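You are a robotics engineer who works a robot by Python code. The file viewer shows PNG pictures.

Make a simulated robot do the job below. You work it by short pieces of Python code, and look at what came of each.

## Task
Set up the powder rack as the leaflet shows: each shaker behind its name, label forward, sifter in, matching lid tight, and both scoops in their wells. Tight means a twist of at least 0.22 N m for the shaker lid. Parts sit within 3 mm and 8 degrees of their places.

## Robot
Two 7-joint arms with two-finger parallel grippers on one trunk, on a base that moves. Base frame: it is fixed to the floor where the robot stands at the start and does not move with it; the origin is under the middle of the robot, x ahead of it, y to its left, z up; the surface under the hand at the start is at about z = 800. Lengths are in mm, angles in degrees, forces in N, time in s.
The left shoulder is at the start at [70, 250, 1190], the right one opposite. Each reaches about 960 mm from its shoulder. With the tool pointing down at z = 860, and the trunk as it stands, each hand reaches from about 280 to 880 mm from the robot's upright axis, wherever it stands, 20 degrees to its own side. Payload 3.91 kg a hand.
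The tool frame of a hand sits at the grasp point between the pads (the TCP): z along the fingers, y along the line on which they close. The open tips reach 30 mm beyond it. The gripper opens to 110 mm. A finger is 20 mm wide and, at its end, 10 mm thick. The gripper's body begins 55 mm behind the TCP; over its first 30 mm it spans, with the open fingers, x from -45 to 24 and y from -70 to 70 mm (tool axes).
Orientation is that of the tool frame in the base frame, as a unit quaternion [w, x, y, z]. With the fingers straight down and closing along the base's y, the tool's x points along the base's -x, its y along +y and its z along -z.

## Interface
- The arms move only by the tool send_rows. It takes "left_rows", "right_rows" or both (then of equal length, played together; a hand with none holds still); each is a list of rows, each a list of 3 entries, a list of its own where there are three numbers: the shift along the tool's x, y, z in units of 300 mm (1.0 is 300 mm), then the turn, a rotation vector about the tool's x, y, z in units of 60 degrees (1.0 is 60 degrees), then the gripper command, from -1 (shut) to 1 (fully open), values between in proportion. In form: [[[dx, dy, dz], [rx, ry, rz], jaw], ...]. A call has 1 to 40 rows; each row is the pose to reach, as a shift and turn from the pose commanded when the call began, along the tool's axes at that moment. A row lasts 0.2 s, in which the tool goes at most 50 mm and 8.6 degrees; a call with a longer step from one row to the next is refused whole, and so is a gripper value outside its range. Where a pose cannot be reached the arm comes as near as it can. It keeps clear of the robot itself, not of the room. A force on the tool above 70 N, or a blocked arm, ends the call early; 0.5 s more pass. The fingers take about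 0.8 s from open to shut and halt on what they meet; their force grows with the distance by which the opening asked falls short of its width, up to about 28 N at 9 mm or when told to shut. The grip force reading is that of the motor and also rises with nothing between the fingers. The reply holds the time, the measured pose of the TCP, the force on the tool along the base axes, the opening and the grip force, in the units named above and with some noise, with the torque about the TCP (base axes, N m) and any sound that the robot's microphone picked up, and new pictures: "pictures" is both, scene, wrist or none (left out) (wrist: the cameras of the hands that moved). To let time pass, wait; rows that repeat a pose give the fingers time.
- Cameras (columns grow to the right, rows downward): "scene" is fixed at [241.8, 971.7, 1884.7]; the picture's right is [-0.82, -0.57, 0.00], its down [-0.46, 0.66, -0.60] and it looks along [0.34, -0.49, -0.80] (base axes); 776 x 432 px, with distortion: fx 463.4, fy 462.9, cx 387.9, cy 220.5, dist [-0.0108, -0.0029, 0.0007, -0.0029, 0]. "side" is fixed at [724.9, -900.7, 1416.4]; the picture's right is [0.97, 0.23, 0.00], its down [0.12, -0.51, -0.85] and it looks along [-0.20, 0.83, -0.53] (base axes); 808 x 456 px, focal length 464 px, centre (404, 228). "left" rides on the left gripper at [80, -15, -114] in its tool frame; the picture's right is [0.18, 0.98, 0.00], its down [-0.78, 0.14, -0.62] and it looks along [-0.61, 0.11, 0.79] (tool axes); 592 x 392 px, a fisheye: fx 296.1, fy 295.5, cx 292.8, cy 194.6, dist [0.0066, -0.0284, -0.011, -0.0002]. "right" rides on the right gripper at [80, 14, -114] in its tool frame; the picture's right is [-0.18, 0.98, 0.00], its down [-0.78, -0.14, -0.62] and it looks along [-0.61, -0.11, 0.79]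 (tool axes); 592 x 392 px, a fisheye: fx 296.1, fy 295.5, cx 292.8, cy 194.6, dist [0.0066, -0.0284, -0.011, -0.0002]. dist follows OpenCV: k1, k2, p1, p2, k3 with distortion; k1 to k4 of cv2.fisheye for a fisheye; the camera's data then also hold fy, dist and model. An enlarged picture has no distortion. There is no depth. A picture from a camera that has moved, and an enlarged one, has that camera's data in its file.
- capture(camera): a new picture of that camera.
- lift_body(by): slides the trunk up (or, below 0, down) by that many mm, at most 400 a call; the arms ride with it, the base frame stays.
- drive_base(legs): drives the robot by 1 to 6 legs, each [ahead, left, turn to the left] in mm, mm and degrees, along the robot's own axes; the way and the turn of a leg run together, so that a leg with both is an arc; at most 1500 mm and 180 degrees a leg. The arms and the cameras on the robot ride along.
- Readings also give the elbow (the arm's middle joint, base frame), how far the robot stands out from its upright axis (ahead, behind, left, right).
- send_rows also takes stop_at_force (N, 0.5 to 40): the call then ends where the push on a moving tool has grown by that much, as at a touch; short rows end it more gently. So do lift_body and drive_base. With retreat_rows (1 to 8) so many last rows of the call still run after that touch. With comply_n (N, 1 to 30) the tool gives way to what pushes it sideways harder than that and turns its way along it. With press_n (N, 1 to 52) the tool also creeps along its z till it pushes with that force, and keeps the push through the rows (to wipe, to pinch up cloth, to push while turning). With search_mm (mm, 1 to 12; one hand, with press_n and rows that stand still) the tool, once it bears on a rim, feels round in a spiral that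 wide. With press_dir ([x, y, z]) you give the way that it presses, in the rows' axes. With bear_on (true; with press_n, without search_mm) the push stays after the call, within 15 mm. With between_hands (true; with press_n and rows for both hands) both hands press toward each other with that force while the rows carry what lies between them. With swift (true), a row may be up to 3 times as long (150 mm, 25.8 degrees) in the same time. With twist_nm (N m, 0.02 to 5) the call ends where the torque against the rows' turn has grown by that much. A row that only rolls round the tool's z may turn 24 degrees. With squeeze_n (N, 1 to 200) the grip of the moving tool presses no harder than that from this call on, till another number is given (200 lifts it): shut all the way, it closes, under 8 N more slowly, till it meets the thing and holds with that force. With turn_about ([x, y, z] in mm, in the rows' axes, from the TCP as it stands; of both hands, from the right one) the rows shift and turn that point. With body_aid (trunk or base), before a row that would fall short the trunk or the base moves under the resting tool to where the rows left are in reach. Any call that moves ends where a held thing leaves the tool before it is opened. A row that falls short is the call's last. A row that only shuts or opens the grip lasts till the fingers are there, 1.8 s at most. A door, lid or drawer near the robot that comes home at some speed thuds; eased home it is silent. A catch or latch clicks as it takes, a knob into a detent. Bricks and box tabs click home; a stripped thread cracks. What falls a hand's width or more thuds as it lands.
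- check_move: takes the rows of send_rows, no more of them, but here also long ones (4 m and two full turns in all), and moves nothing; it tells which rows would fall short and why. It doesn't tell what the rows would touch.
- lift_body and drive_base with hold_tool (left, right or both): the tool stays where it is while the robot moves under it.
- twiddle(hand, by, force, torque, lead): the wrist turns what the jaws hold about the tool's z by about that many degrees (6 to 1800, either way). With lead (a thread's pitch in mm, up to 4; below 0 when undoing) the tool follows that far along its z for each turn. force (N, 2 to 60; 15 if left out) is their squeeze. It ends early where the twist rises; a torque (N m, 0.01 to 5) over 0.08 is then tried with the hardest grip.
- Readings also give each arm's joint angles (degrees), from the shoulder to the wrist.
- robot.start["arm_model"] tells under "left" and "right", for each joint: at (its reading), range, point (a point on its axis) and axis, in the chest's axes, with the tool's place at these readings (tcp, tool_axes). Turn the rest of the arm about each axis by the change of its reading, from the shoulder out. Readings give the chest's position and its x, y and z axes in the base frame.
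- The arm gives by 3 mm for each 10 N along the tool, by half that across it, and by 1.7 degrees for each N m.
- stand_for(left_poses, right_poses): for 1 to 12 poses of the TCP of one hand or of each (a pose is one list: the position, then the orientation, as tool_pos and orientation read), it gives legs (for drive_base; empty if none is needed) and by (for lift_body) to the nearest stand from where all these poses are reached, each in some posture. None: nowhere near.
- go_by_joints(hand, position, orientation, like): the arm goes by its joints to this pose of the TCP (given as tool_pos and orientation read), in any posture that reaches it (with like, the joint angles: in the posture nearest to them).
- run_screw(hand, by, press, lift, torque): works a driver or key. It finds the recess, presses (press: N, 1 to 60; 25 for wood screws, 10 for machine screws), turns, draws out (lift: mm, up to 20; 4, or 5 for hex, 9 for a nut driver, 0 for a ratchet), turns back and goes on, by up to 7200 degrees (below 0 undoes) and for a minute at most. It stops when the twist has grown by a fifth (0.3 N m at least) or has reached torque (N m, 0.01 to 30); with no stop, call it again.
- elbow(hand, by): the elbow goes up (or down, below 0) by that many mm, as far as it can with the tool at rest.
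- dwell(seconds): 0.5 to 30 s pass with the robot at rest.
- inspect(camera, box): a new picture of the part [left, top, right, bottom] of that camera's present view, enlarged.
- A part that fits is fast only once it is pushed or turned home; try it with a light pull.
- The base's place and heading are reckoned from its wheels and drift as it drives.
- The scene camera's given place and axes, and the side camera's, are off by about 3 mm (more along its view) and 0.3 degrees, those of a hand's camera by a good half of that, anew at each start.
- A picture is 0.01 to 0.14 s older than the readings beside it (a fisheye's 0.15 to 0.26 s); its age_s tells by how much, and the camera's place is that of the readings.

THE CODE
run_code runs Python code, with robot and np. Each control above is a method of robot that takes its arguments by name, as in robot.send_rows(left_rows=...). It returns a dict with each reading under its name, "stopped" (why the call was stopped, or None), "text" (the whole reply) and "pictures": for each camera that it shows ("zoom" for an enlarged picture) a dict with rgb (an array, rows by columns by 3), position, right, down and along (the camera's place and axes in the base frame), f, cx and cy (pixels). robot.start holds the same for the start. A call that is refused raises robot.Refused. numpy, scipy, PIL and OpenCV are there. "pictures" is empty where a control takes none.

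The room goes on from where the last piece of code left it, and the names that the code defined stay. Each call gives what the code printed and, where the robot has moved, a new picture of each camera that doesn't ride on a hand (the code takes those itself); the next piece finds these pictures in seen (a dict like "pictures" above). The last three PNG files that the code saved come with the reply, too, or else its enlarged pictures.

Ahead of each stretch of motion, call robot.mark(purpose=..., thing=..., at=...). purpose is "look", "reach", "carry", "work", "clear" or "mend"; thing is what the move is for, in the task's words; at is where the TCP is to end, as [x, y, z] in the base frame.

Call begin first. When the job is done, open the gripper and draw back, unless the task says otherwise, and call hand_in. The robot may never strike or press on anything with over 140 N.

Request:
begin()

```text
The code runs in /workdir/runs/start0.
time_s: 0.0
left_tool_pos: [570.2, 380.9, 1106.4]
left_orientation: [-0.002, 0.001, 1.0, 0.0]
left_wrist_force: [-0.1, 0.5, 0.4]
left_wrist_torque: [0.0, -0.02, 0.0]
left_width: 110.0
left_grip_force: 0.1
left_joint angles: [75.1, 57.3, -52.9, 100.4, 85.9, -115.2, 39.5]
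left_elbow: [297.1, 576.9, 1142.9]
right_tool_pos: [646.2, -57.6, 1087.1]
right_orientation: [-0.001, 0.0, 1.0, -0.001]
right_wrist_force: [0.4, 0.0, 0.2]
right_wrist_torque: [0.02, 0.03, -0.02]
right_width: 110.1
right_grip_force: 0.1
right_joint angles: [90.4, 19.7, -77.0, 81.8, -91.7, 103.0, -118.2]
right_elbow: [452.5, -365.8, 1196.5]
trunk travel left (down, up): [-625.0, 315.0]
robot x, y, heading: [1.2, -3.3, 0.0]
stands out: [699.0, 290.0, 664.0, 444.0]
chest position: [4.9, 1.8, 1189.5]
chest axes: [[1.0, 0.0, -0.0043], [0.0, 1.0, -0.0012], [0.0043, 0.0012, 1.0]]
at 0 s; pictures: scene, side
```

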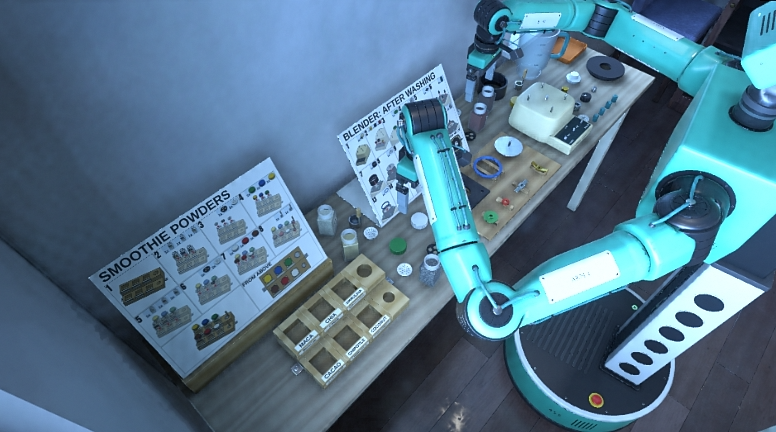

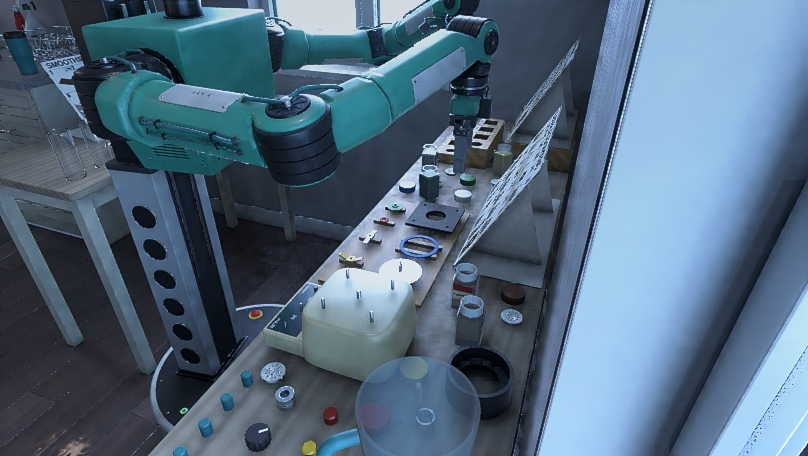

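```python
from PIL import Image
import cv2, os
print(robot.start.keys())
print(robot.start['arm_model'])
def save(p,name): Image.fromarray(p['rgb']).save(name)
r=robot.inspect(camera='scene',box=[80,150,340,390]); p=r['pictures']['zoom']; print(p['rgb'].shape, {k:v for k,v in p.items() if k!='rgb'}); save(p,'a.png')
r=robot.inspect(camera='scene',box=[260,180,480,400]); save(r['pictures']['zoom'],'b.png')
r=robot.inspect(camera='scene',box=[450,20,660,230]); save(r['pictures']['zoom'],'c.png')
```

```text
dict_keys(['stopped', 'text', 'time_s', 'left_tool_pos', 'left_orientation', 'left_wrist_force', 'left_wrist_torque', 'left_width', 'left_grip_force', 'left_joint angles', 'left_elbow', 'right_tool_pos', 'right_orientation', 'right_wrist_force', 'right_wrist_torque', 'right_width', 'right_grip_force', 'right_joint angles', 'right_elbow', 'trunk travel left (down, up)', 'robot x, y, heading', 'stands out', 'chest position', 'chest axes', 'pictures', 'arm_model'])
{'left': {'at': [75.12, 57.33, -52.94, 100.4, 85.92, -115.23, 39.53], 'range': [[-66.0, 170.0], [-23.0, 147.0], [-147.0, 147.0], [2.0, 144.0], [-164.0, 164.0], [-115.0, 115.0], [-172.0, 172.0]], 'point': [[64.9, 173.0, 0.8], [64.9, 248.6, 0.9], [127.6, 349.7, -15.3], [289.8, 576.8, -45.0], [385.3, 523.6, 4.8], [560.1, 378.7, 113.1], [560.5, 378.7, 58.1]], 'axis': [[0.0, -1.0, -0.0012], [0.2527, -0.0011, 0.9675], [-0.5222, -0.842, 0.1354], [0.2893, -0.3243, -0.9007], [-0.6948, 0.5761, -0.4306], [-0.6362, -0.7715, -0.0056], [-0.0072, -0.0013, 1.0]], 'slides': [False, False, False, False, False, False, False], 'tcp': [561.4, 378.9, -76.9], 'tool_axes': [[-1.0, -0.0003, -0.0072], [-0.0003, 1.0, 0.0013], [0.0072, 0.0013, -1.0]]}, 'right': {'at': [90.4, 19.75, -76.98, 81.76, -91.72, 102.97, -118.16], 'range': [[-66.0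, 170.0], [-23.0, 147.0], [-147.0, 147.0], [2.0, 144.0], [-164.0, 164.0], [-115.0, 115.0], [-172.0, 172.0]], 'point': [[64.9, -175.8, 0.4], [64.9, -251.4, 0.3], [177.8, -291.9, 1.5], [447.9, -368.2, 9.0], [519.8, -275.8, 35.6], [635.1, -59.7, 93.3], [635.5, -59.7, 38.3]], 'axis': [[0.0, -1.0, -0.0012], [0.0112, 0.0011, -0.9999], [0.9411, -0.3379, 0.0101], [-0.087, -0.2131, 0.9732], [0.4582, 0.8589, 0.229], [-0.8816, 0.472, -0.0062], [0.0077, 0.0011, -1.0]], 'slides': [False, False, False, False, False, False, False], 'tcp': [636.6, -59.5, -96.7], 'tool_axes': [[-1.0, 0.0, -0.0077], [0.0, 1.0, 0.0011], [0.0077, 0.0011, -1.0]]}}
(436, 776, 3) {'position': array([ 241.8,  971.7, 1884.7]), 'right': array([-0.8196, -0.573 ,  0.    ]), 'down': array([-0.4596,  0.6573, -0.5973]), 'along': array([ 0.3422, -0.4895, -0.802 ]), 'f': 838.8, 'cx': 709.8, 'cy': 128.2, 'age_s': 0.089}
at 0 s; pictures: a.png, b.png, c.png
```

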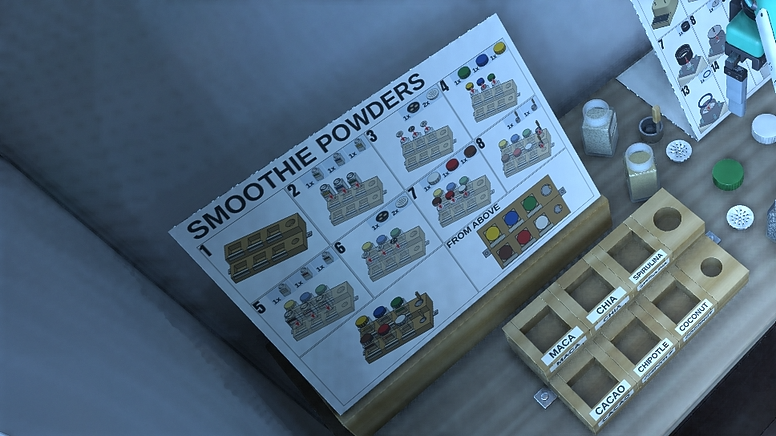

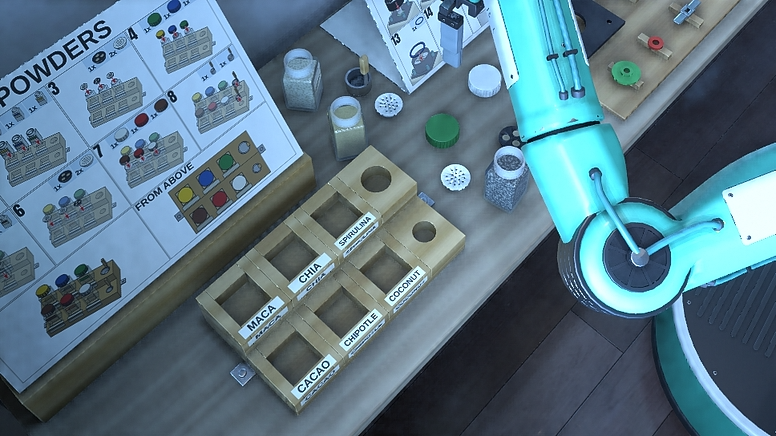

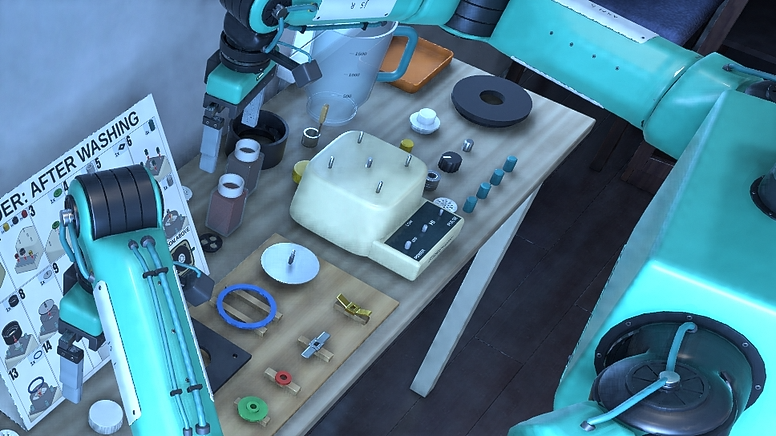

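```python
def zoom(cam,box,name=None):
    r=robot.inspect(camera=cam,box=box); p=r['pictures']['zoom']
    if name: save(p,name)
    return p
zoom('scene',[110,225,240,305],'a.png')
zoom('scene',[190,165,320,245],'b.png')
zoom('scene',[140,280,270,360],'c.png')
```

```text
at 0 s; pictures: a.png, b.png, c.png
```

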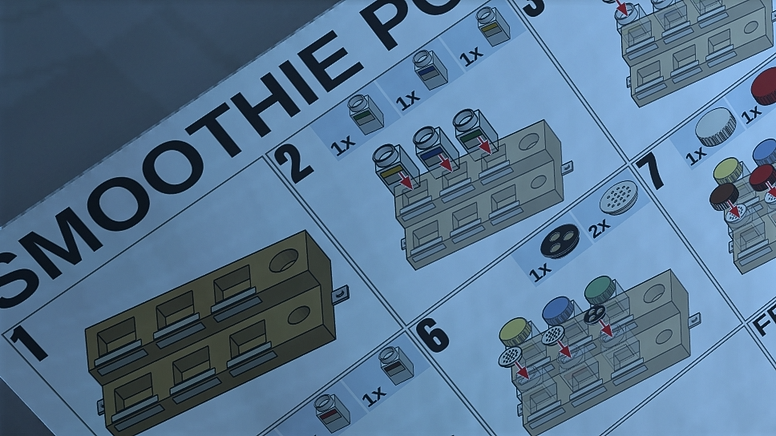

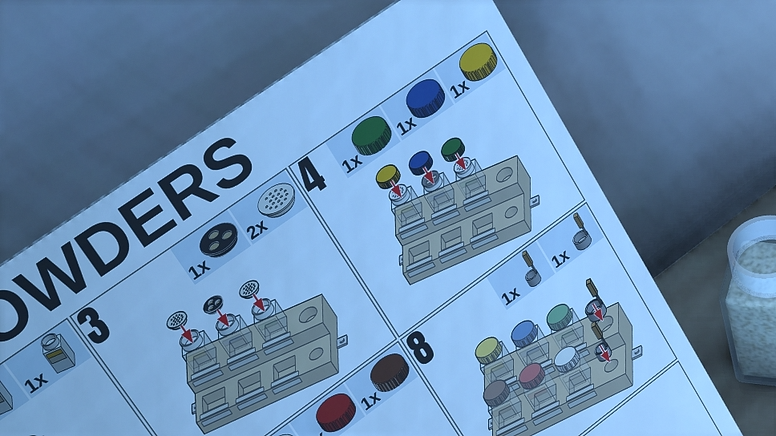

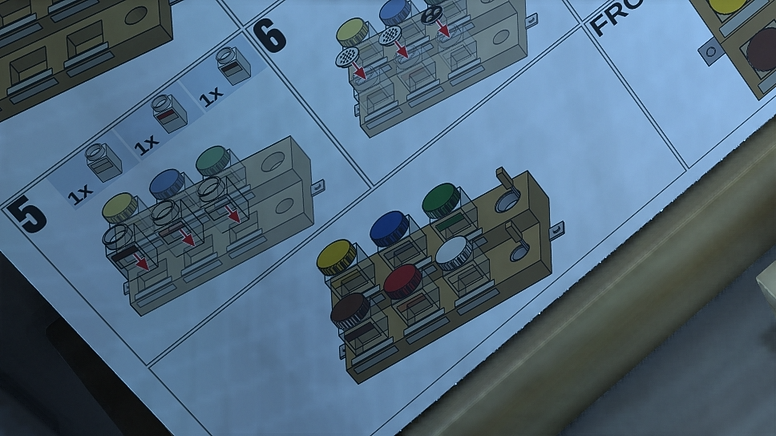

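```python
zoom('scene',[225,225,325,305],'a.png')
zoom('scene',[300,185,430,285],'b.png')
zoom('scene',[370,200,470,300],'c.png')
```

```text
at 0 s; pictures: a.png, b.png, c.png
```

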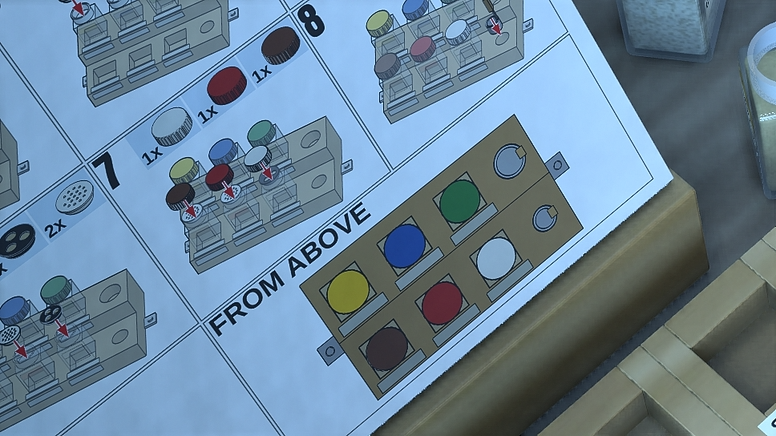

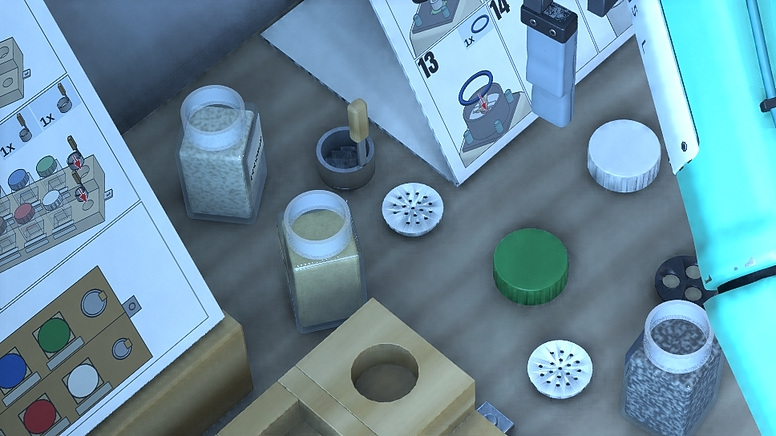

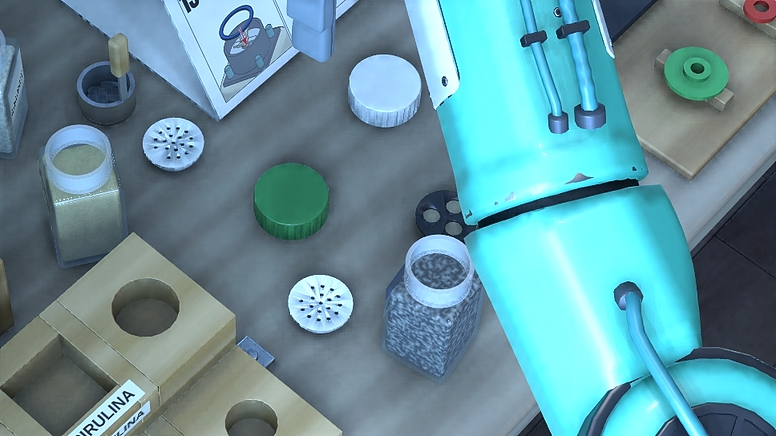

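```python
zoom('side',[380,100,560,220],'a.png')
zoom('side',[420,240,560,350],'b.png')
zoom('side',[170,330,500,456],'c.png')
```

```text
at 0 s; pictures: a.png, b.png, c.png
```

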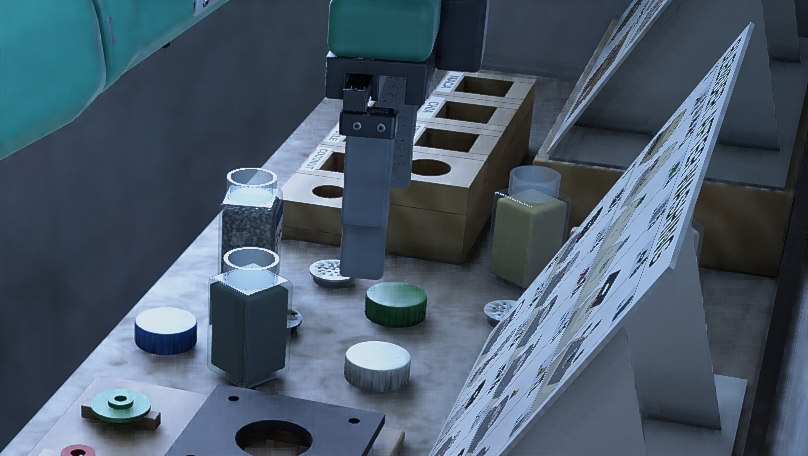

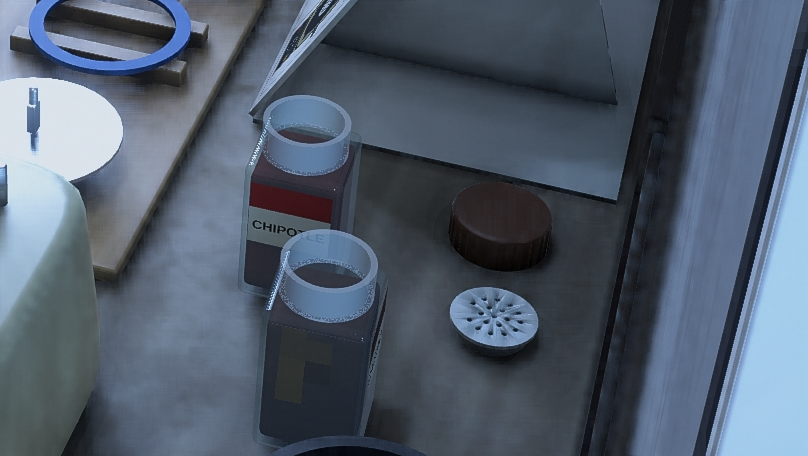

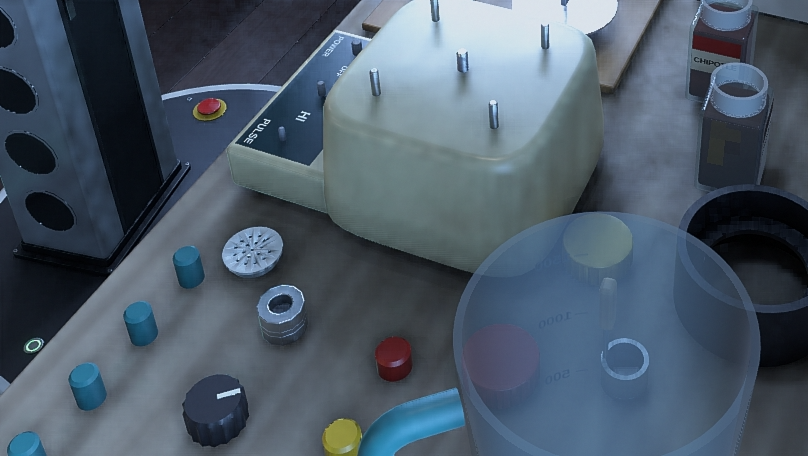

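```python
r=robot.capture(camera='left'); L0=r['pictures']['left']; save(L0,'a.png'); print({k:v for k,v in L0.items() if k!='rgb'})
r=robot.capture(camera='right'); R0=r['pictures']['right']; save(R0,'b.png'); print({k:v for k,v in R0.items() if k!='rgb'})
```

```text
{'position': array([ 490. ,  367.4, 1220.3]), 'right': array([-1.790e-01,  9.838e-01, -8.000e-04]), 'down': array([0.7763, 0.1417, 0.6142]), 'along': array([ 0.6043,  0.1094, -0.7892]), 'f': 296.1, 'cx': 292.8, 'cy': 194.6, 'fy': 295.5, 'dist': array([ 0.0066, -0.0284, -0.011 , -0.0002]), 'model': 'fisheye', 'age_s': 0.189}
{'position': array([ 565.3,  -41.6, 1201.8]), 'right': array([ 0.1779,  0.9841, -0.0017]), 'down': array([ 0.7756, -0.1391,  0.6157]), 'along': array([ 0.6057, -0.1109, -0.7879]), 'f': 296.1, 'cx': 292.8, 'cy': 194.6, 'fy': 295.5, 'dist': array([ 0.0066, -0.0284, -0.011 , -0.0002]), 'model': 'fisheye', 'age_s': 0.238}
at 0 s; pictures: a.png, b.png
```

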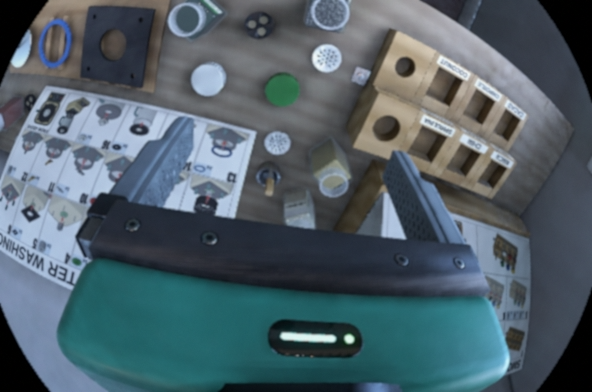

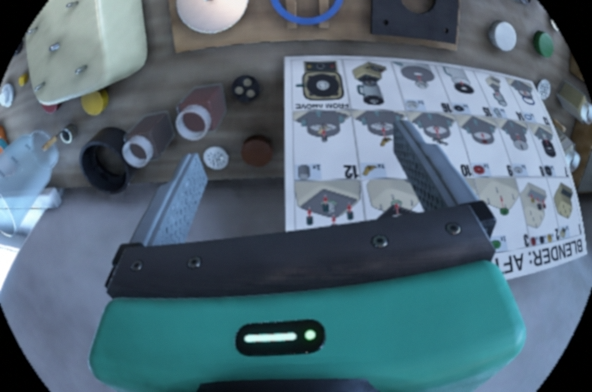

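```python
def ray(p,u,v):
    if p.get('model')=='fisheye':
        K=np.array([[p['f'],0,p['cx']],[0,p['fy'],p['cy']],[0,0,1.]])
        x,y=cv2.fisheye.undistortPoints(np.array([[[u,v]]],float),K,np.array(p['dist'],float))[0,0]
    elif 'dist' in p and p['dist'] is not None:
        K=np.array([[p['f'],0,p['cx']],[0,p.get('fy',p['f']),p['cy']],[0,0,1.]])
        x,y=cv2.undistortPoints(np.array([[[u,v]]],float),K,np.array(p['dist'],float))[0,0]
    else:
        x,y=(u-p['cx'])/p['f'],(v-p['cy'])/p['f']
    d=x*np.array(p['right'])+y*np.array(p['down'])+np.array(p['along'])
    return np.array(p['position'],float),d/np.linalg.norm(d)
def onz(p,u,v,z):
    o,d=ray(p,u,v); return o+d*(z-o[2])/d[2]
def proj(p,X):
    X=np.atleast_2d(np.array(X,float))-np.array(p['position'])
    R=np.array([p['right'],p['down'],p['along']])
    c=X@np.linalg.inv(R)
    if p.get('model')=='fisheye':
        K=np.array([[p['f'],0,p['cx']],[0,p['fy'],p['cy']],[0,0,1.]])
        return cv2.fisheye.projectPoints(c.reshape(-1,1,3),np.zeros(3),np.zeros(3),K,np.array(p['dist'],float))[0].reshape(-1,2)
    if 'dist' in p and p['dist'] is not None:
        K=np.array([[p['f'],0,p['cx']],[0,p.get('fy',p['f']),p['cy']],[0,0,1.]])
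        return cv2.projectPoints(c.reshape(-1,1,3),np.zeros(3),np.zeros(3),K,np.array(p['dist'],float))[0].reshape(-1,2)
    return np.c_[p['cx']+p['f']*c[:,0]/c[:,2],p['cy']+p['f']*c[:,1]/c[:,2]]
def tri(*obs):
    A=np.zeros((3,3));b=np.zeros(3);rs=[]
    for p,u,v in obs:
        o,d=ray(p,u,v); M=np.eye(3)-np.outer(d,d); A+=M;b+=M@o; rs.append((o,M))
    X=np.linalg.solve(A,b)
    return X,[round(float(np.linalg.norm(M@(X-o))),1) for o,M in rs]
np.set_printoptions(precision=1,suppress=True)
Z={}
Z['l1']=zoom('left',[160,0,380,140],'a.png')
Z['l2']=zoom('left',[220,110,380,230],'b.png')
Z['l3']=zoom('left',[340,20,540,200],'c.png')
for k in Z: print(k,{a:b for a,b in Z[k].items() if a!='rgb'},Z[k]['rgb'].shape)
```

```text
l1 {'position': array([ 490. ,  367.4, 1220.3]), 'right': array([-0.2,  1. , -0. ]), 'down': array([0.8, 0.1, 0.6]), 'along': array([ 0.6,  0.1, -0.8]), 'f': 624.7, 'cx': 365.6, 'cy': 623.0, 'age_s': 0.189} (592, 592, 3)
l2 {'position': array([ 490. ,  367.4, 1220.3]), 'right': array([-0.2,  1. , -0. ]), 'down': array([0.8, 0.1, 0.6]), 'along': array([ 0.6,  0.1, -0.8]), 'f': 1038.5, 'cx': 267.7, 'cy': 389.1, 'age_s': 0.189} (592, 592, 3)
l3 {'position': array([ 490. ,  367.4, 1220.3]), 'right': array([-0.2,  1. , -0. ]), 'down': array([0.8, 0.1, 0.6]), 'along': array([ 0.6,  0.1, -0.8]), 'f': 440.8, 'cx': -71.1, 'cy': 525.0, 'age_s': 0.189} (592, 592, 3)
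at 0 s; pictures: a.png, b.png, c.png
```

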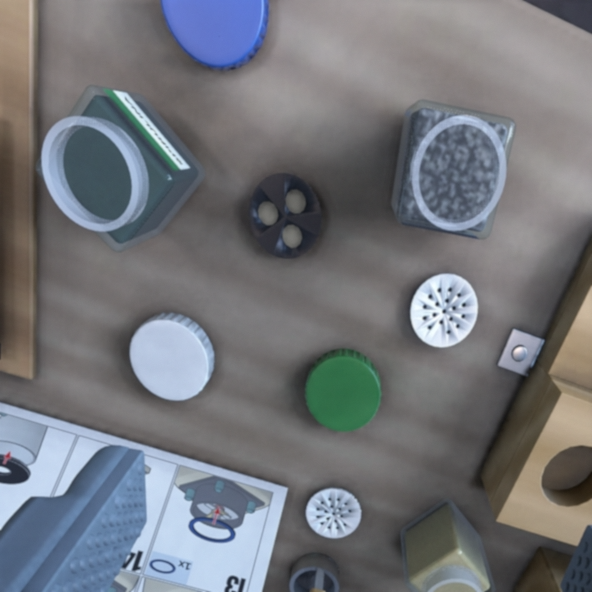

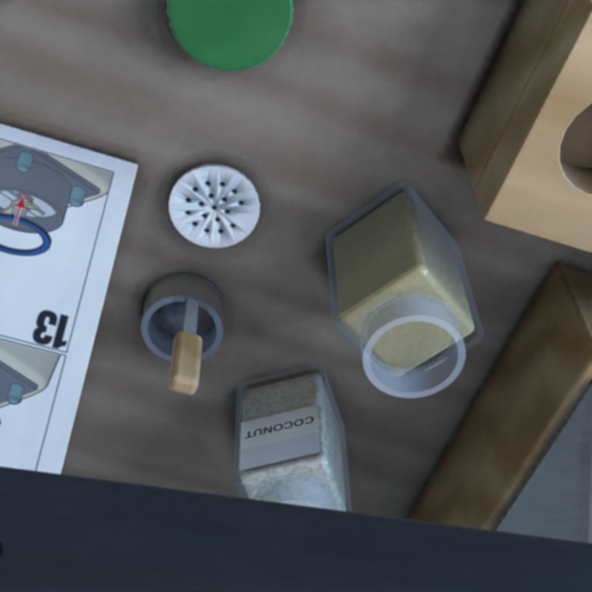

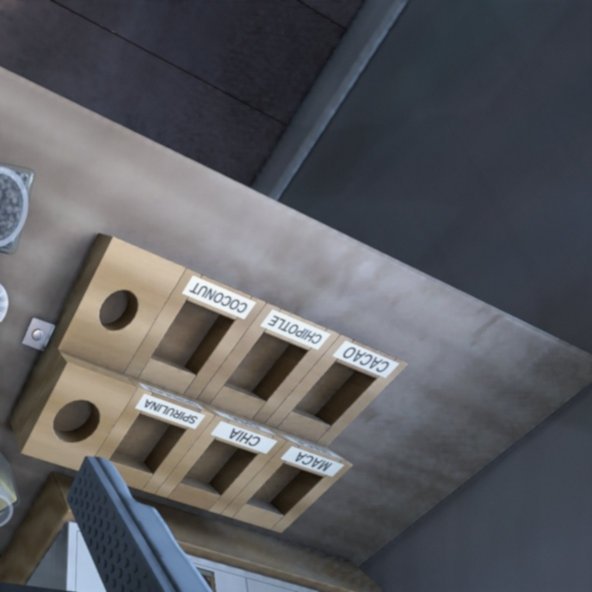

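```python
Z['r1']=zoom('right',[110,60,290,190],'a.png')
Z['r2']=zoom('right',[0,50,160,210],'b.png')
Z['s1']=zoom('scene',[450,40,600,150],'c.png')
```

```text
at 0 s; pictures: a.png, b.png, c.png
```

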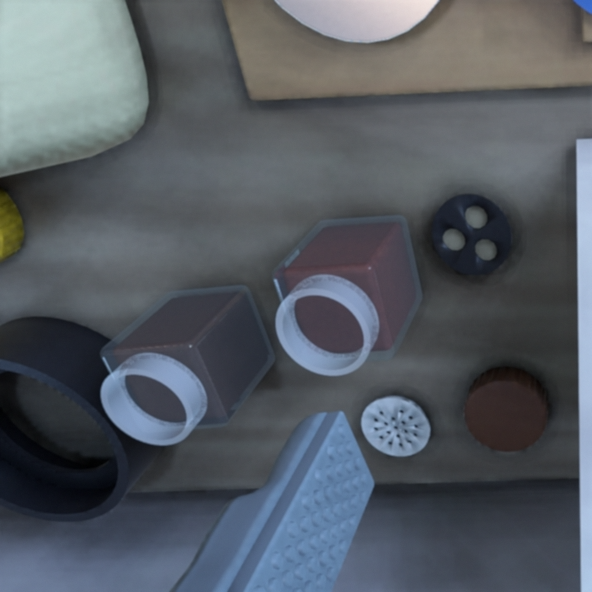

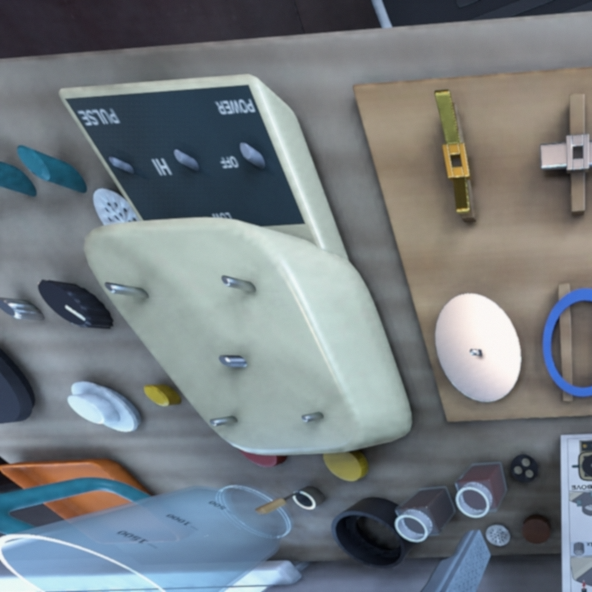

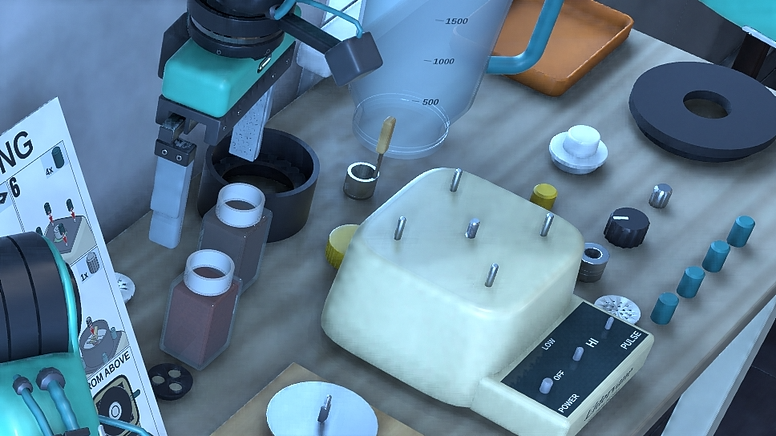

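```python
Z['s2']=zoom('scene',[265,245,415,395],'a.png')
Z['s3']=zoom('scene',[325,245,415,335],'b.png')
Z['s4']=zoom('scene',[265,300,365,395],'c.png')
for k in ['s2','s3','s4']: print(k,Z[k]['f'],Z[k]['cx'],Z[k]['cy'])
```

```text
s2 1343.7 526.2 -71.1
s3 2241.2 474.2 -118.5
s4 2120.5 720.7 -363.9
at 0 s; pictures: a.png, b.png, c.png
```

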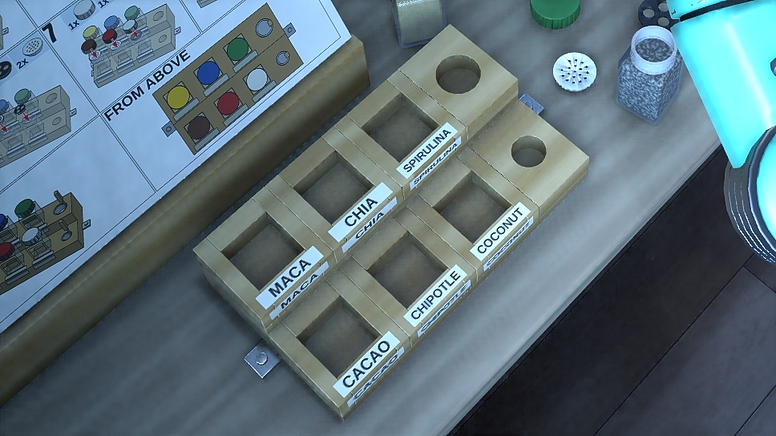

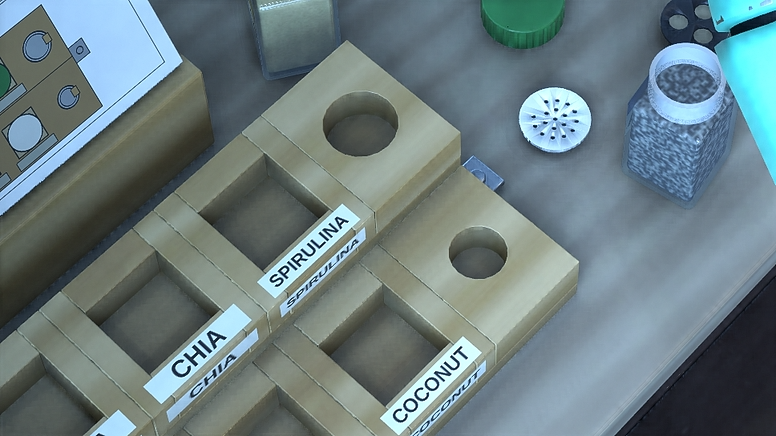

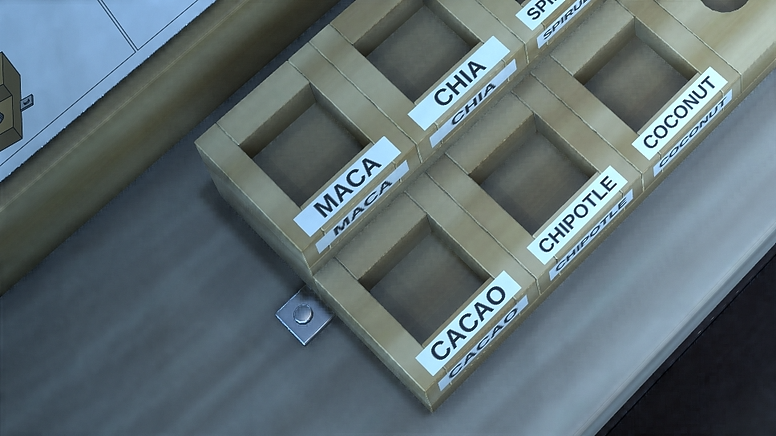

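```python
Z['l4']=zoom('left',[345,20,455,160],'a.png')
Z['l5']=zoom('left',[420,60,530,200],'b.png')
Z['d1']=zoom('side',[410,105,520,185],'c.png')
```

```text
at 0 s; pictures: a.png, b.png, c.png
```

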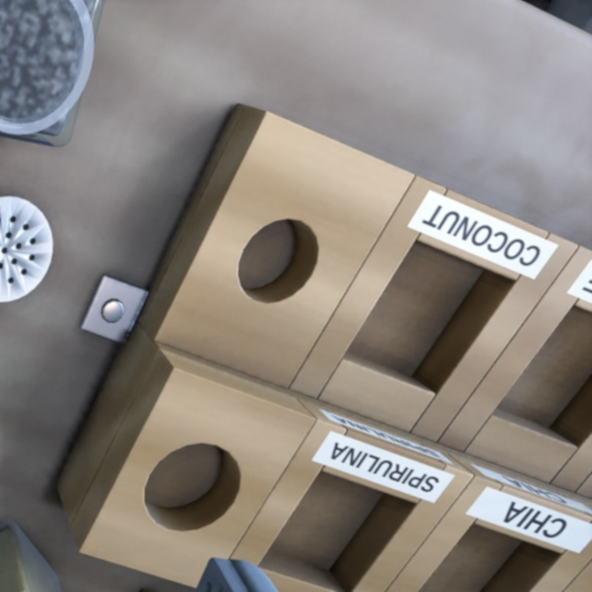

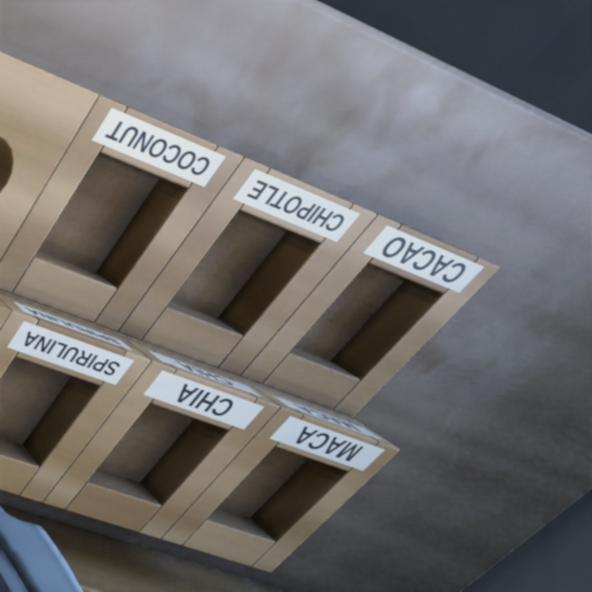

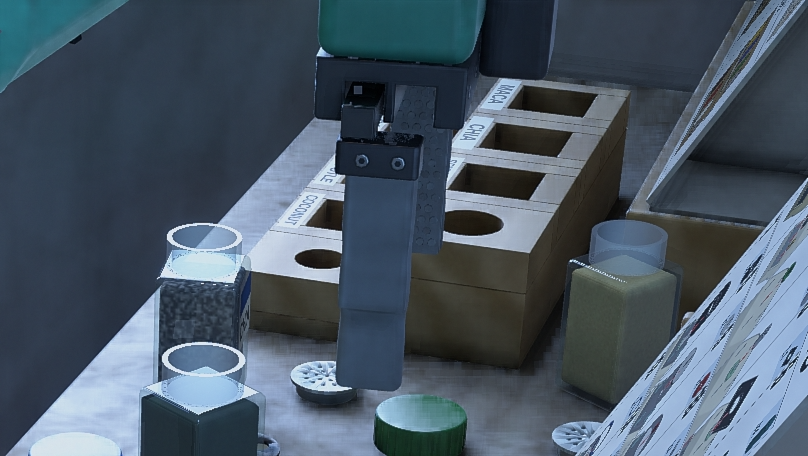

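```python
pts={'A':[('s3',579,262),('l4',266,112)],
'B':[('s3',348,40),('l4',81,551),('d1',529,253)],
'B2':[('s3',348,40),('l4',81,551)],
'B3':[('s3',348,40),('d1',529,253)],
'C':[('s3',461,133),('l4',173,367)],
'D':[('s3',461,165),('l4',156,341)],
'E':[('s4',428,388),('l5',498,268)],
'F':[('s4',309,261),('l5',398,449)],
'G':[('s4',195,142),('l5',272,572),('d1',629,91)],
'G2':[('s4',195,142),('l5',272,572)],
'G3':[('s4',195,142),('d1',629,91)],
'screw':[('s3',478,176),('l4',112,311)],
'Abot':[('s3',577,291),('l4',238,103)],
'Bbot':[('d1',521,368),('l4',58,490)],
'well_s':[('s3',478,252),('l4',278,260)],
'well_l':[('s3',360,123),('l4',192,486),('d1',465,223)],
}
for k,v in pts.items():
    print(k,*tri(*[(Z[a],u,w) for a,u,w in v]))
```

```text
A [499.8 503.9 841.8] [2.7, 2.7]
B [665.8 480.3 867.7] [4.9, 3.8, 3.4]
B2 [663.9 481.4 875. ] [3.2, 3.2]
B3 [667.2 476.6 867.3] [3.2, 3.2]
C [582.2 492.3 874.2] [3.0, 3.0]
D [581.7 493.1 842.5] [3.0, 3.0]
E [540.  788.9 841.1] [2.6, 2.6]
F [620.7 780.4 870.9] [0.4, 0.4]
G [705.5 768.5 868.2] [5.0, 4.2, 4.8]
G2 [704.5 768.3 874. ] [3.2, 3.2]
G3 [707.3 765.9 866.2] [4.0, 4.0]
screw [580.  479.8 813. ] [2.9, 2.9]
Abot [499.6 503.9 809. ] [2.7, 2.7]
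Bbot [667.  484.9 794.9] [1.4, 1.4]
well_s [544.9 529.3 841.8] [3.4, 3.4]
well_l [628.3 517.1 867.7] [5.9, 3.6, 4.2]
at 0 s; pictures: none, as the robot has not moved
```

```python
Z['d2']=zoom('side',[440,255,540,345],'a.png')
Z['d3']=zoom('side',[390,150,500,215],'b.png')
Z['d4']=zoom('side',[250,345,350,425],'c.png')
```

```text
at 0 s; pictures: a.png, b.png, c.png
```

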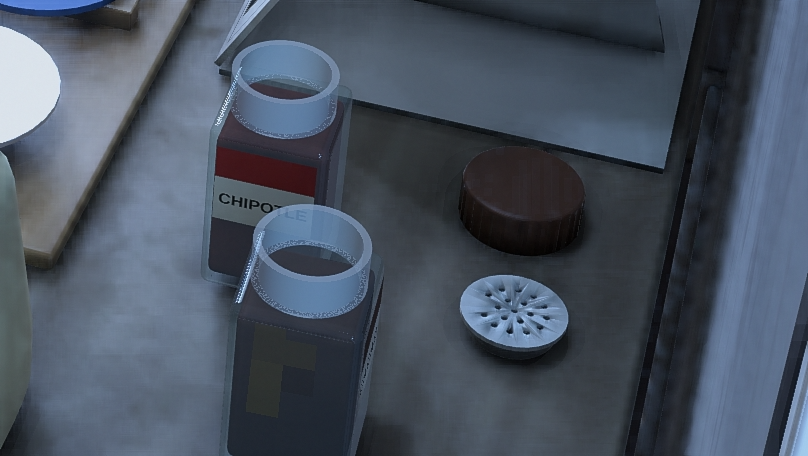

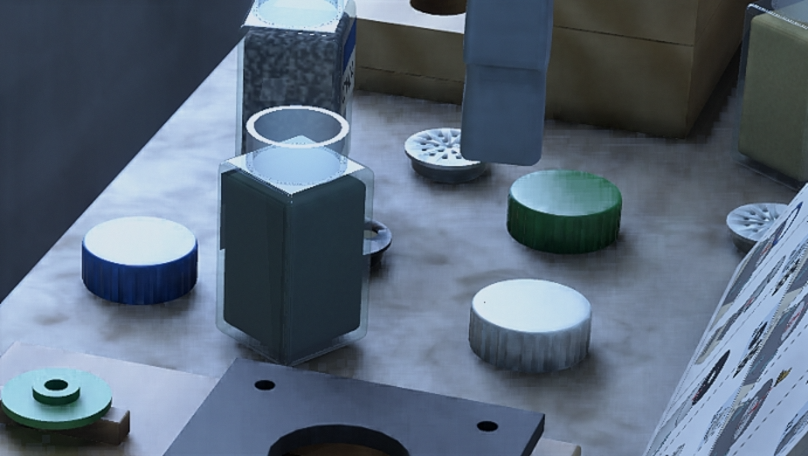

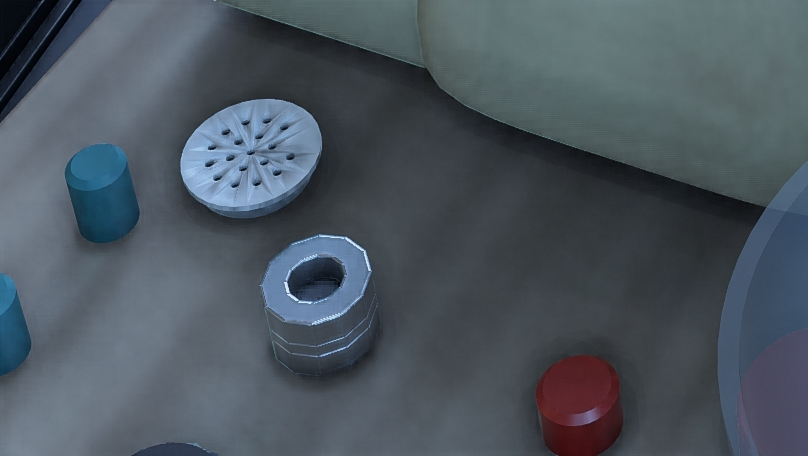

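```python
Z['s5']=zoom('scene',[310,195,410,265],'a.png')
Z['s6']=zoom('scene',[462,60,542,145],'b.png')
Z['s7']=zoom('scene',[280,242,320,282],'c.png')
```

```text
at 0 s; pictures: a.png, b.png, c.png
```

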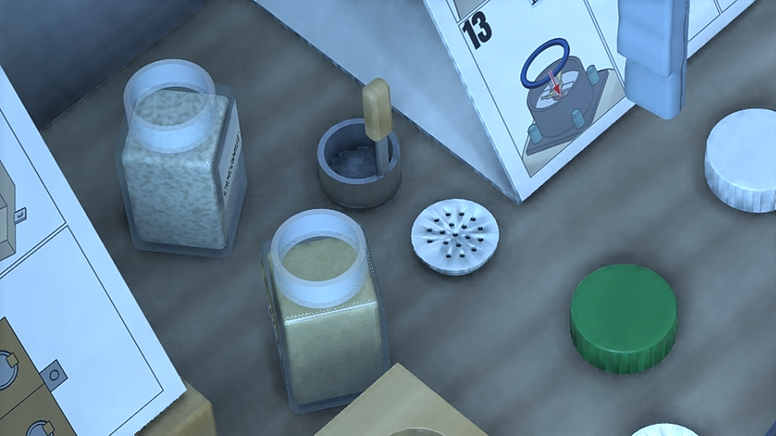

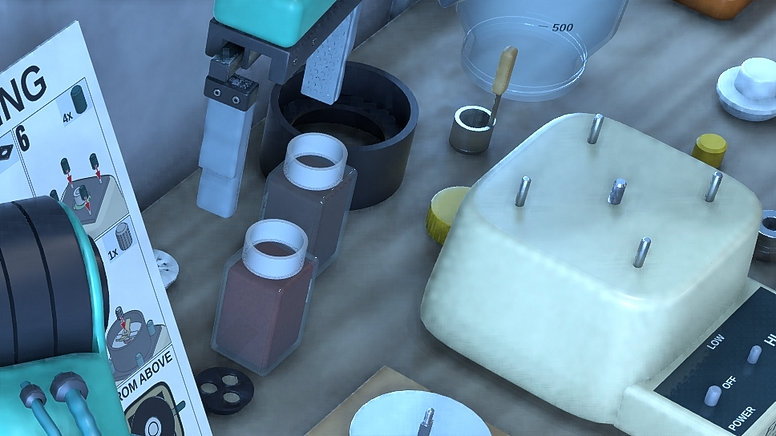

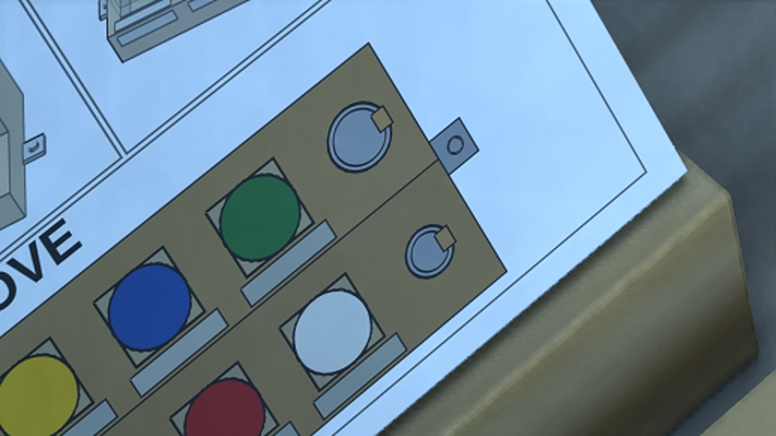

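```python
from scipy.optimize import least_squares
from scipy.spatial.transform import Rotation as Rot
camof={'s':'scene','d':'side','l':'left','r':'right'}
def adj(p,d):
    q=dict(p); R=Rot.from_rotvec(np.radians(d[3:6])).as_matrix()
    q['position']=np.array(p['position'])+d[:3]
    for k in ('right','down','along'): q[k]=R@np.array(p[k])
    return q
obs={'A':[('s3',579,262),('l4',266,112)],
'B':[('s3',348,40),('l4',81,551),('d1',529,253)],
'C':[('s3',461,133),('l4',173,367)],
'D':[('s3',461,165),('l4',156,341)],
'E':[('s4',428,388),('l5',498,268)],
'G':[('s4',195,142),('l5',272,572),('d1',629,91)],
'screw':[('s3',478,176),('l4',112,311)],
'Abot':[('s3',577,291),('l4',238,103)],
'Bbot':[('d1',521,368),('l4',58,490)],
'well_s':[('s3',478,252),('l4',278,260)],
'well_l':[('s3',360,123),('l4',192,486),('d1',465,223)],
'W1':[('l1',444,310),('s3',555,119),('d3',446,146)],
'W2':[('l2',215,207),('s5',455,234)],
'green':[('l1',343,393),('s5',623,306),('d3',565,192)],
'white':[('l1',170,360),('d3',530,304)],
'spir':[('l1',92,173),('d3',298,127)],
'chia':[('l1',459,172),('s3',686,75),('d1',205,238)],
'maca':[('l2',414,357),('s5',319,248),('d1',629,235)],
'leafc':[('l2',137,164),('s5',522,202)],
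'chip':[('r1',323,326),('s6',275,239),('d2',286,70)],
'cacao':[('r1',147,402),('s6',316,151),('d2',313,241)],
'K2':[('r1',471,237),('s6',223,387)],
'brown':[('r1',506,415),('d2',523,183)],
'W3':[('r1',396,427),('d2',514,311)],
'W4':[('d4',251,153),('s1',618,310)],
'board':[('r1',251,100),('s6',386,367)],
}
names=list(obs)
X0=np.array([tri(*[(Z[a],u,w) for a,u,w in obs[k]])[0] for k in names])
cams=['s','d','l','r']
sig={'s':np.array([3,3,3,.3,.3,.3]),'d':np.array([3,3,3,.3,.3,.3]),'l':np.array([1.5,1.5,1.5,.2,.2,.2]),'r':np.array([1.5,1.5,1.5,.2,.2,.2])}
same=[['W1','W2','K2','W3','W4'],['green','white','brown'],['spir','chia','maca','chip','cacao'],['A','D','E','well_s'],['B','C','G','well_l']]
def res(x):
    D={c:x[6*i:6*i+6] for i,c in enumerate(cams)}; X=x[24:].reshape(-1,3); r=[]
    for c in cams: r+=list(D[c]/sig[c])
    for k,P in zip(names,X):
        for a,u,w in obs[k]:
            r+=list((proj(adj(Z[a],D[a[0]]),P)[0]-[u,w])/1.5)
    for g in same:
        z=np.array([X[names.index(k),2] for k in g]); r+=list((z-z.mean())/0.3)
    return np.array(r)
s=least_squares(res,np.r_[np.zeros(24),X0.ravel()],loss='soft_l1')
np.set_printoptions(precision=2,suppress=True)
CAL={c:s.x[6*i:6*i+6] for i,c in enumerate(cams)}; print(CAL)
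P={k:v for k,v in zip(names,s.x[24:].reshape(-1,3))}
for k in names: print(k,P[k],[ (a,np.round(proj(adj(Z[a],CAL[a[0]]),P[k])[0]-[u,w],1).tolist()) for a,u,w in obs[k]])
```

```text
{'s': array([-2.97, -0.38, -0.15,  0.12,  0.16,  0.03]), 'd': array([-2.69,  0.4 ,  2.75,  0.15, -0.1 , -0.04]), 'l': array([ 1.42,  0.22, -0.79, -0.05,  0.07,  0.06]), 'r': array([-0.  , -0.23,  0.23, -0.12,  0.22,  0.04])}
A [498.02 504.62 836.74] [('s3', [-0.2, -1.1]), ('l4', [0.5, -0.2])]
B [662.85 482.08 870.72] [('s3', [-1.0, 0.4]), ('l4', [-0.6, -0.0]), ('d1', [-0.8, 0.0])]
C [580.6  492.92 870.65] [('s3', [0.1, -1.2]), ('l4', [0.6, -0.1])]
D [580.48 493.86 836.82] [('s3', [-0.6, 0.3]), ('l4', [-0.4, -0.3])]
E [538.04 790.83 836.82] [('s4', [-0.7, -0.1]), ('l5', [-0.2, -0.8])]
G [702.86 769.53 870.7 ] [('s4', [0.1, 0.2]), ('l5', [-0.1, 0.4]), ('d1', [-0.2, 0.2])]
screw [578.73 480.4  807.4 ] [('s3', [-0.5, -0.3]), ('l4', [0.0, -0.4])]
Abot [497.83 504.71 802.53] [('s3', [-0.5, -0.2]), ('l4', [-0.0, -0.3])]
Bbot [665.53 483.05 802.24] [('d1', [0.4, -0.2]), ('l4', [-0.0, -0.4])]
well_s [543.08 530.19 836.78] [('s3', [1.0, 0.3]), ('l4', [0.1, 0.7])]
well_l [625.53 518.5  870.7 ] [('s3', [2.3, 0.7]), ('l4', [0.2, 0.4]), ('d1', [1.4, 0.1])]
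W1 [562.4  428.   810.96] [('l1', [0.7, -0.4]), ('s3', [1.1, 0.0]), ('d3', [1.3, 0.5])]
W2 [708.17 383.08 810.95] [('l2', [-0.4, -0.1]), ('s5', [-0.3, 0.4])]
green [620.23 376.01 818.9 ] [('l1', [-0.2, 1.8]), ('s5', [0.7, 0.8]), ('d3', [-0.0, 0.3])]
white [618.55 268.76 818.89] [('l1', [0.2, -0.0]), ('d3', [-0.0, 0.2])]
spir [524.16 254.77 892.45] [('l1', [-0.2, 0.5]), ('d3', [-0.6, -0.4])]
chia [496.19 408.42 892.49] [('l1', [-0.1, 2.0]), ('s3', [2.3, 0.6]), ('d1', [-0.4, -0.3])]
maca [715.19 465.96 892.47] [('l2', [-0.1, -0.2]), ('s5', [-0.5, -0.3]), ('d1', [-0.4, -0.4])]
leafc [696.48 347.28 805.2 ] [('l2', [0.2, -0.7]), ('s5', [-0.5, -0.6])]
chip [ 676.51 -183.48  892.54] [('r1', [0.9, 1.8]), ('s6', [1.8, 0.8]), ('d2', [-0.6, 0.5])]
cacao [ 696.85 -277.88  892.52] [('r1', [0.6, 1.1]), ('s6', [1.2, 0.7]), ('d2', [-0.3, 0.3])]
K2 [ 672.69 -128.53  810.9 ] [('r1', [0.0, -1.1]), ('s6', [-1.0, -1.6])]
brown [ 771.28 -135.48  818.8 ] [('r1', [-0.7, 0.0]), ('d2', [0.2, -0.8])]
W3 [ 771.34 -203.41  810.9 ] [('r1', [-0.6, -1.0]), ('d2', [0.7, -0.4])]
W4 [ 390.11 -432.43  810.9 ] [('d4', [-0.2, -0.1]), ('s1', [-0.4, -0.4])]
board [ 596.88 -213.72  803.13] [('r1', [-0.5, -0.7]), ('s6', [-3.4, -0.2])]
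at 0 s; pictures: none, as the robot has not moved
```

```python
ZC={k:adj(v,CAL[k[0]]) for k,v in Z.items()}
def ortho(p,c,z,half,yaw=0,scale=5,grid=10,gain=1.0):
    # top view: image up = local +x (turned by yaw), image left = local +y
    hx,hy=(half,half) if np.isscalar(half) else half
    H,W=int(2*hx*scale),int(2*hy*scale)
    a=hx-(np.arange(H)+.5)/scale; b=hy-(np.arange(W)+.5)/scale
    A,B=np.meshgrid(a,b,indexing='ij'); t=np.radians(yaw)
    X=np.c_[(c[0]+A*np.cos(t)-B*np.sin(t)).ravel(),(c[1]+A*np.sin(t)+B*np.cos(t)).ravel(),np.full(A.size,z)]
    uv=proj(p,X).astype(np.float32)
    im=cv2.remap(p['rgb'],uv[:,0].reshape(H,W),uv[:,1].reshape(H,W),cv2.INTER_CUBIC)
    im=np.clip(im.astype(float)*gain,0,255).astype(np.uint8)
    if grid:
        for g in np.arange(-int(hx//grid),int(hx//grid)+1)*grid:
            r=int((hx-g)*scale); cv2.line(im,(0,r),(8,r),(255,255,0),1); cv2.putText(im,str(g),(9,r+4),0,0.35,(255,255,0),1)
        for g in np.arange(-int(hy//grid),int(hy//grid)+1)*grid:
            r=int((hy-g)*scale); cv2.line(im,(r,0),(r,8),(255,255,0),1); cv2.putText(im,str(g),(r-8,20),0,0.35,(255,255,0),1)
    return im
RY=-7.94
def Rz(d):
    t=np.radians(d); return np.array([[np.cos(t),-np.sin(t),0],[np.sin(t),np.cos(t),0],[0,0,1]])
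RO=np.array([498.0,504.5,0])
def torack(X): return Rz(-RY)@(np.array(X)-RO)
def fromrack(X): return Rz(RY)@np.array(X,float)+RO
for k in 'ABCDEG': print(k,torack(P[k]))
print(torack(P['well_s']),torack(P['well_l']))
for nm,pic,z,cs in [('coconut','s3',836.8,[(384,285),(322,348),(451,340)]),('coconut','l4',836.8,[(418,241),(516,278),(438,392),(345,359)]),
 ('spir','s3',870.7,[(264,153),(199,213),(330,208),(265,272)]),('chia','s3',870.7,[(158,251),(86,312),(222,309),(150,375)]),
 ('maca','s4',870.7,[(310,81),(239,146),(373,141),(301,208)]),('cacao','s4',836.8,[(428,213),(357,279),(492,277),(420,345)]),('chip','s4',836.8,[(536,113),(467,173),(598,170)]),
 ('cacao','l5',836.8,[(369,263),(443,293),(362,379),(293,350)]),('chip','l5',836.8,[(239,209),(321,242),(246,336),(169,303)]),('maca','l5',870.7,[(276,445),(346,471),(276,541),(209,518)])]:
    print(nm,pic,[np.round(torack(onz(ZC[pic],u,v,z))[:2],1).tolist() for u,v in cs])
c=fromrack([83,145,0])
Image.fromarray(ortho(ZC['s2'],c,870.7,(95,160),RY,4,gain=1.4)).save('a.png')
Image.fromarray(ortho(ZC['s2'],c,836.8,(95,160),RY,4,gain=1.4)).save('b.png')
```

```text
A [  0.01   0.12 836.74]
B [166.37   0.56 870.72]
C [ 83.4   -0.06 870.65]
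D [ 83.16   0.86 836.82]
E [  0.1  289.12 836.82]
G [166.29 290.79 870.7 ]
[ 41.1   31.67 836.78] [124.37  31.49 870.7 ]
coconut s3 [[64.1, 78.5], [62.6, 124.8], [18.0, 77.3]]
coconut l4 [[18.1, 79.0], [17.0, 124.4], [64.2, 125.3], [64.9, 79.4]]
spir s3 [[149.2, 78.5], [148.3, 125.1], [101.7, 77.8], [100.0, 125.1]]
chia s3 [[147.6, 153.6], [148.9, 200.3], [101.0, 153.5], [101.1, 201.2]]
maca s4 [[149.3, 229.5], [148.4, 277.0], [101.0, 229.1], [100.7, 276.8]]
cacao s4 [[65.2, 229.3], [65.8, 276.7], [17.0, 229.9], [18.2, 277.5]]
chip s4 [[64.0, 153.6], [66.3, 201.0], [17.8, 153.7]]
cacao l5 [[17.8, 229.7], [17.5, 275.7], [64.4, 276.4], [63.2, 230.0]]
chip l5 [[17.7, 153.3], [17.4, 200.4], [64.8, 201.9], [63.2, 153.6]]
maca l5 [[100.8, 229.1], [101.5, 274.9], [148.1, 275.8], [147.2, 230.0]]
at 0 s; pictures: a.png, b.png
```

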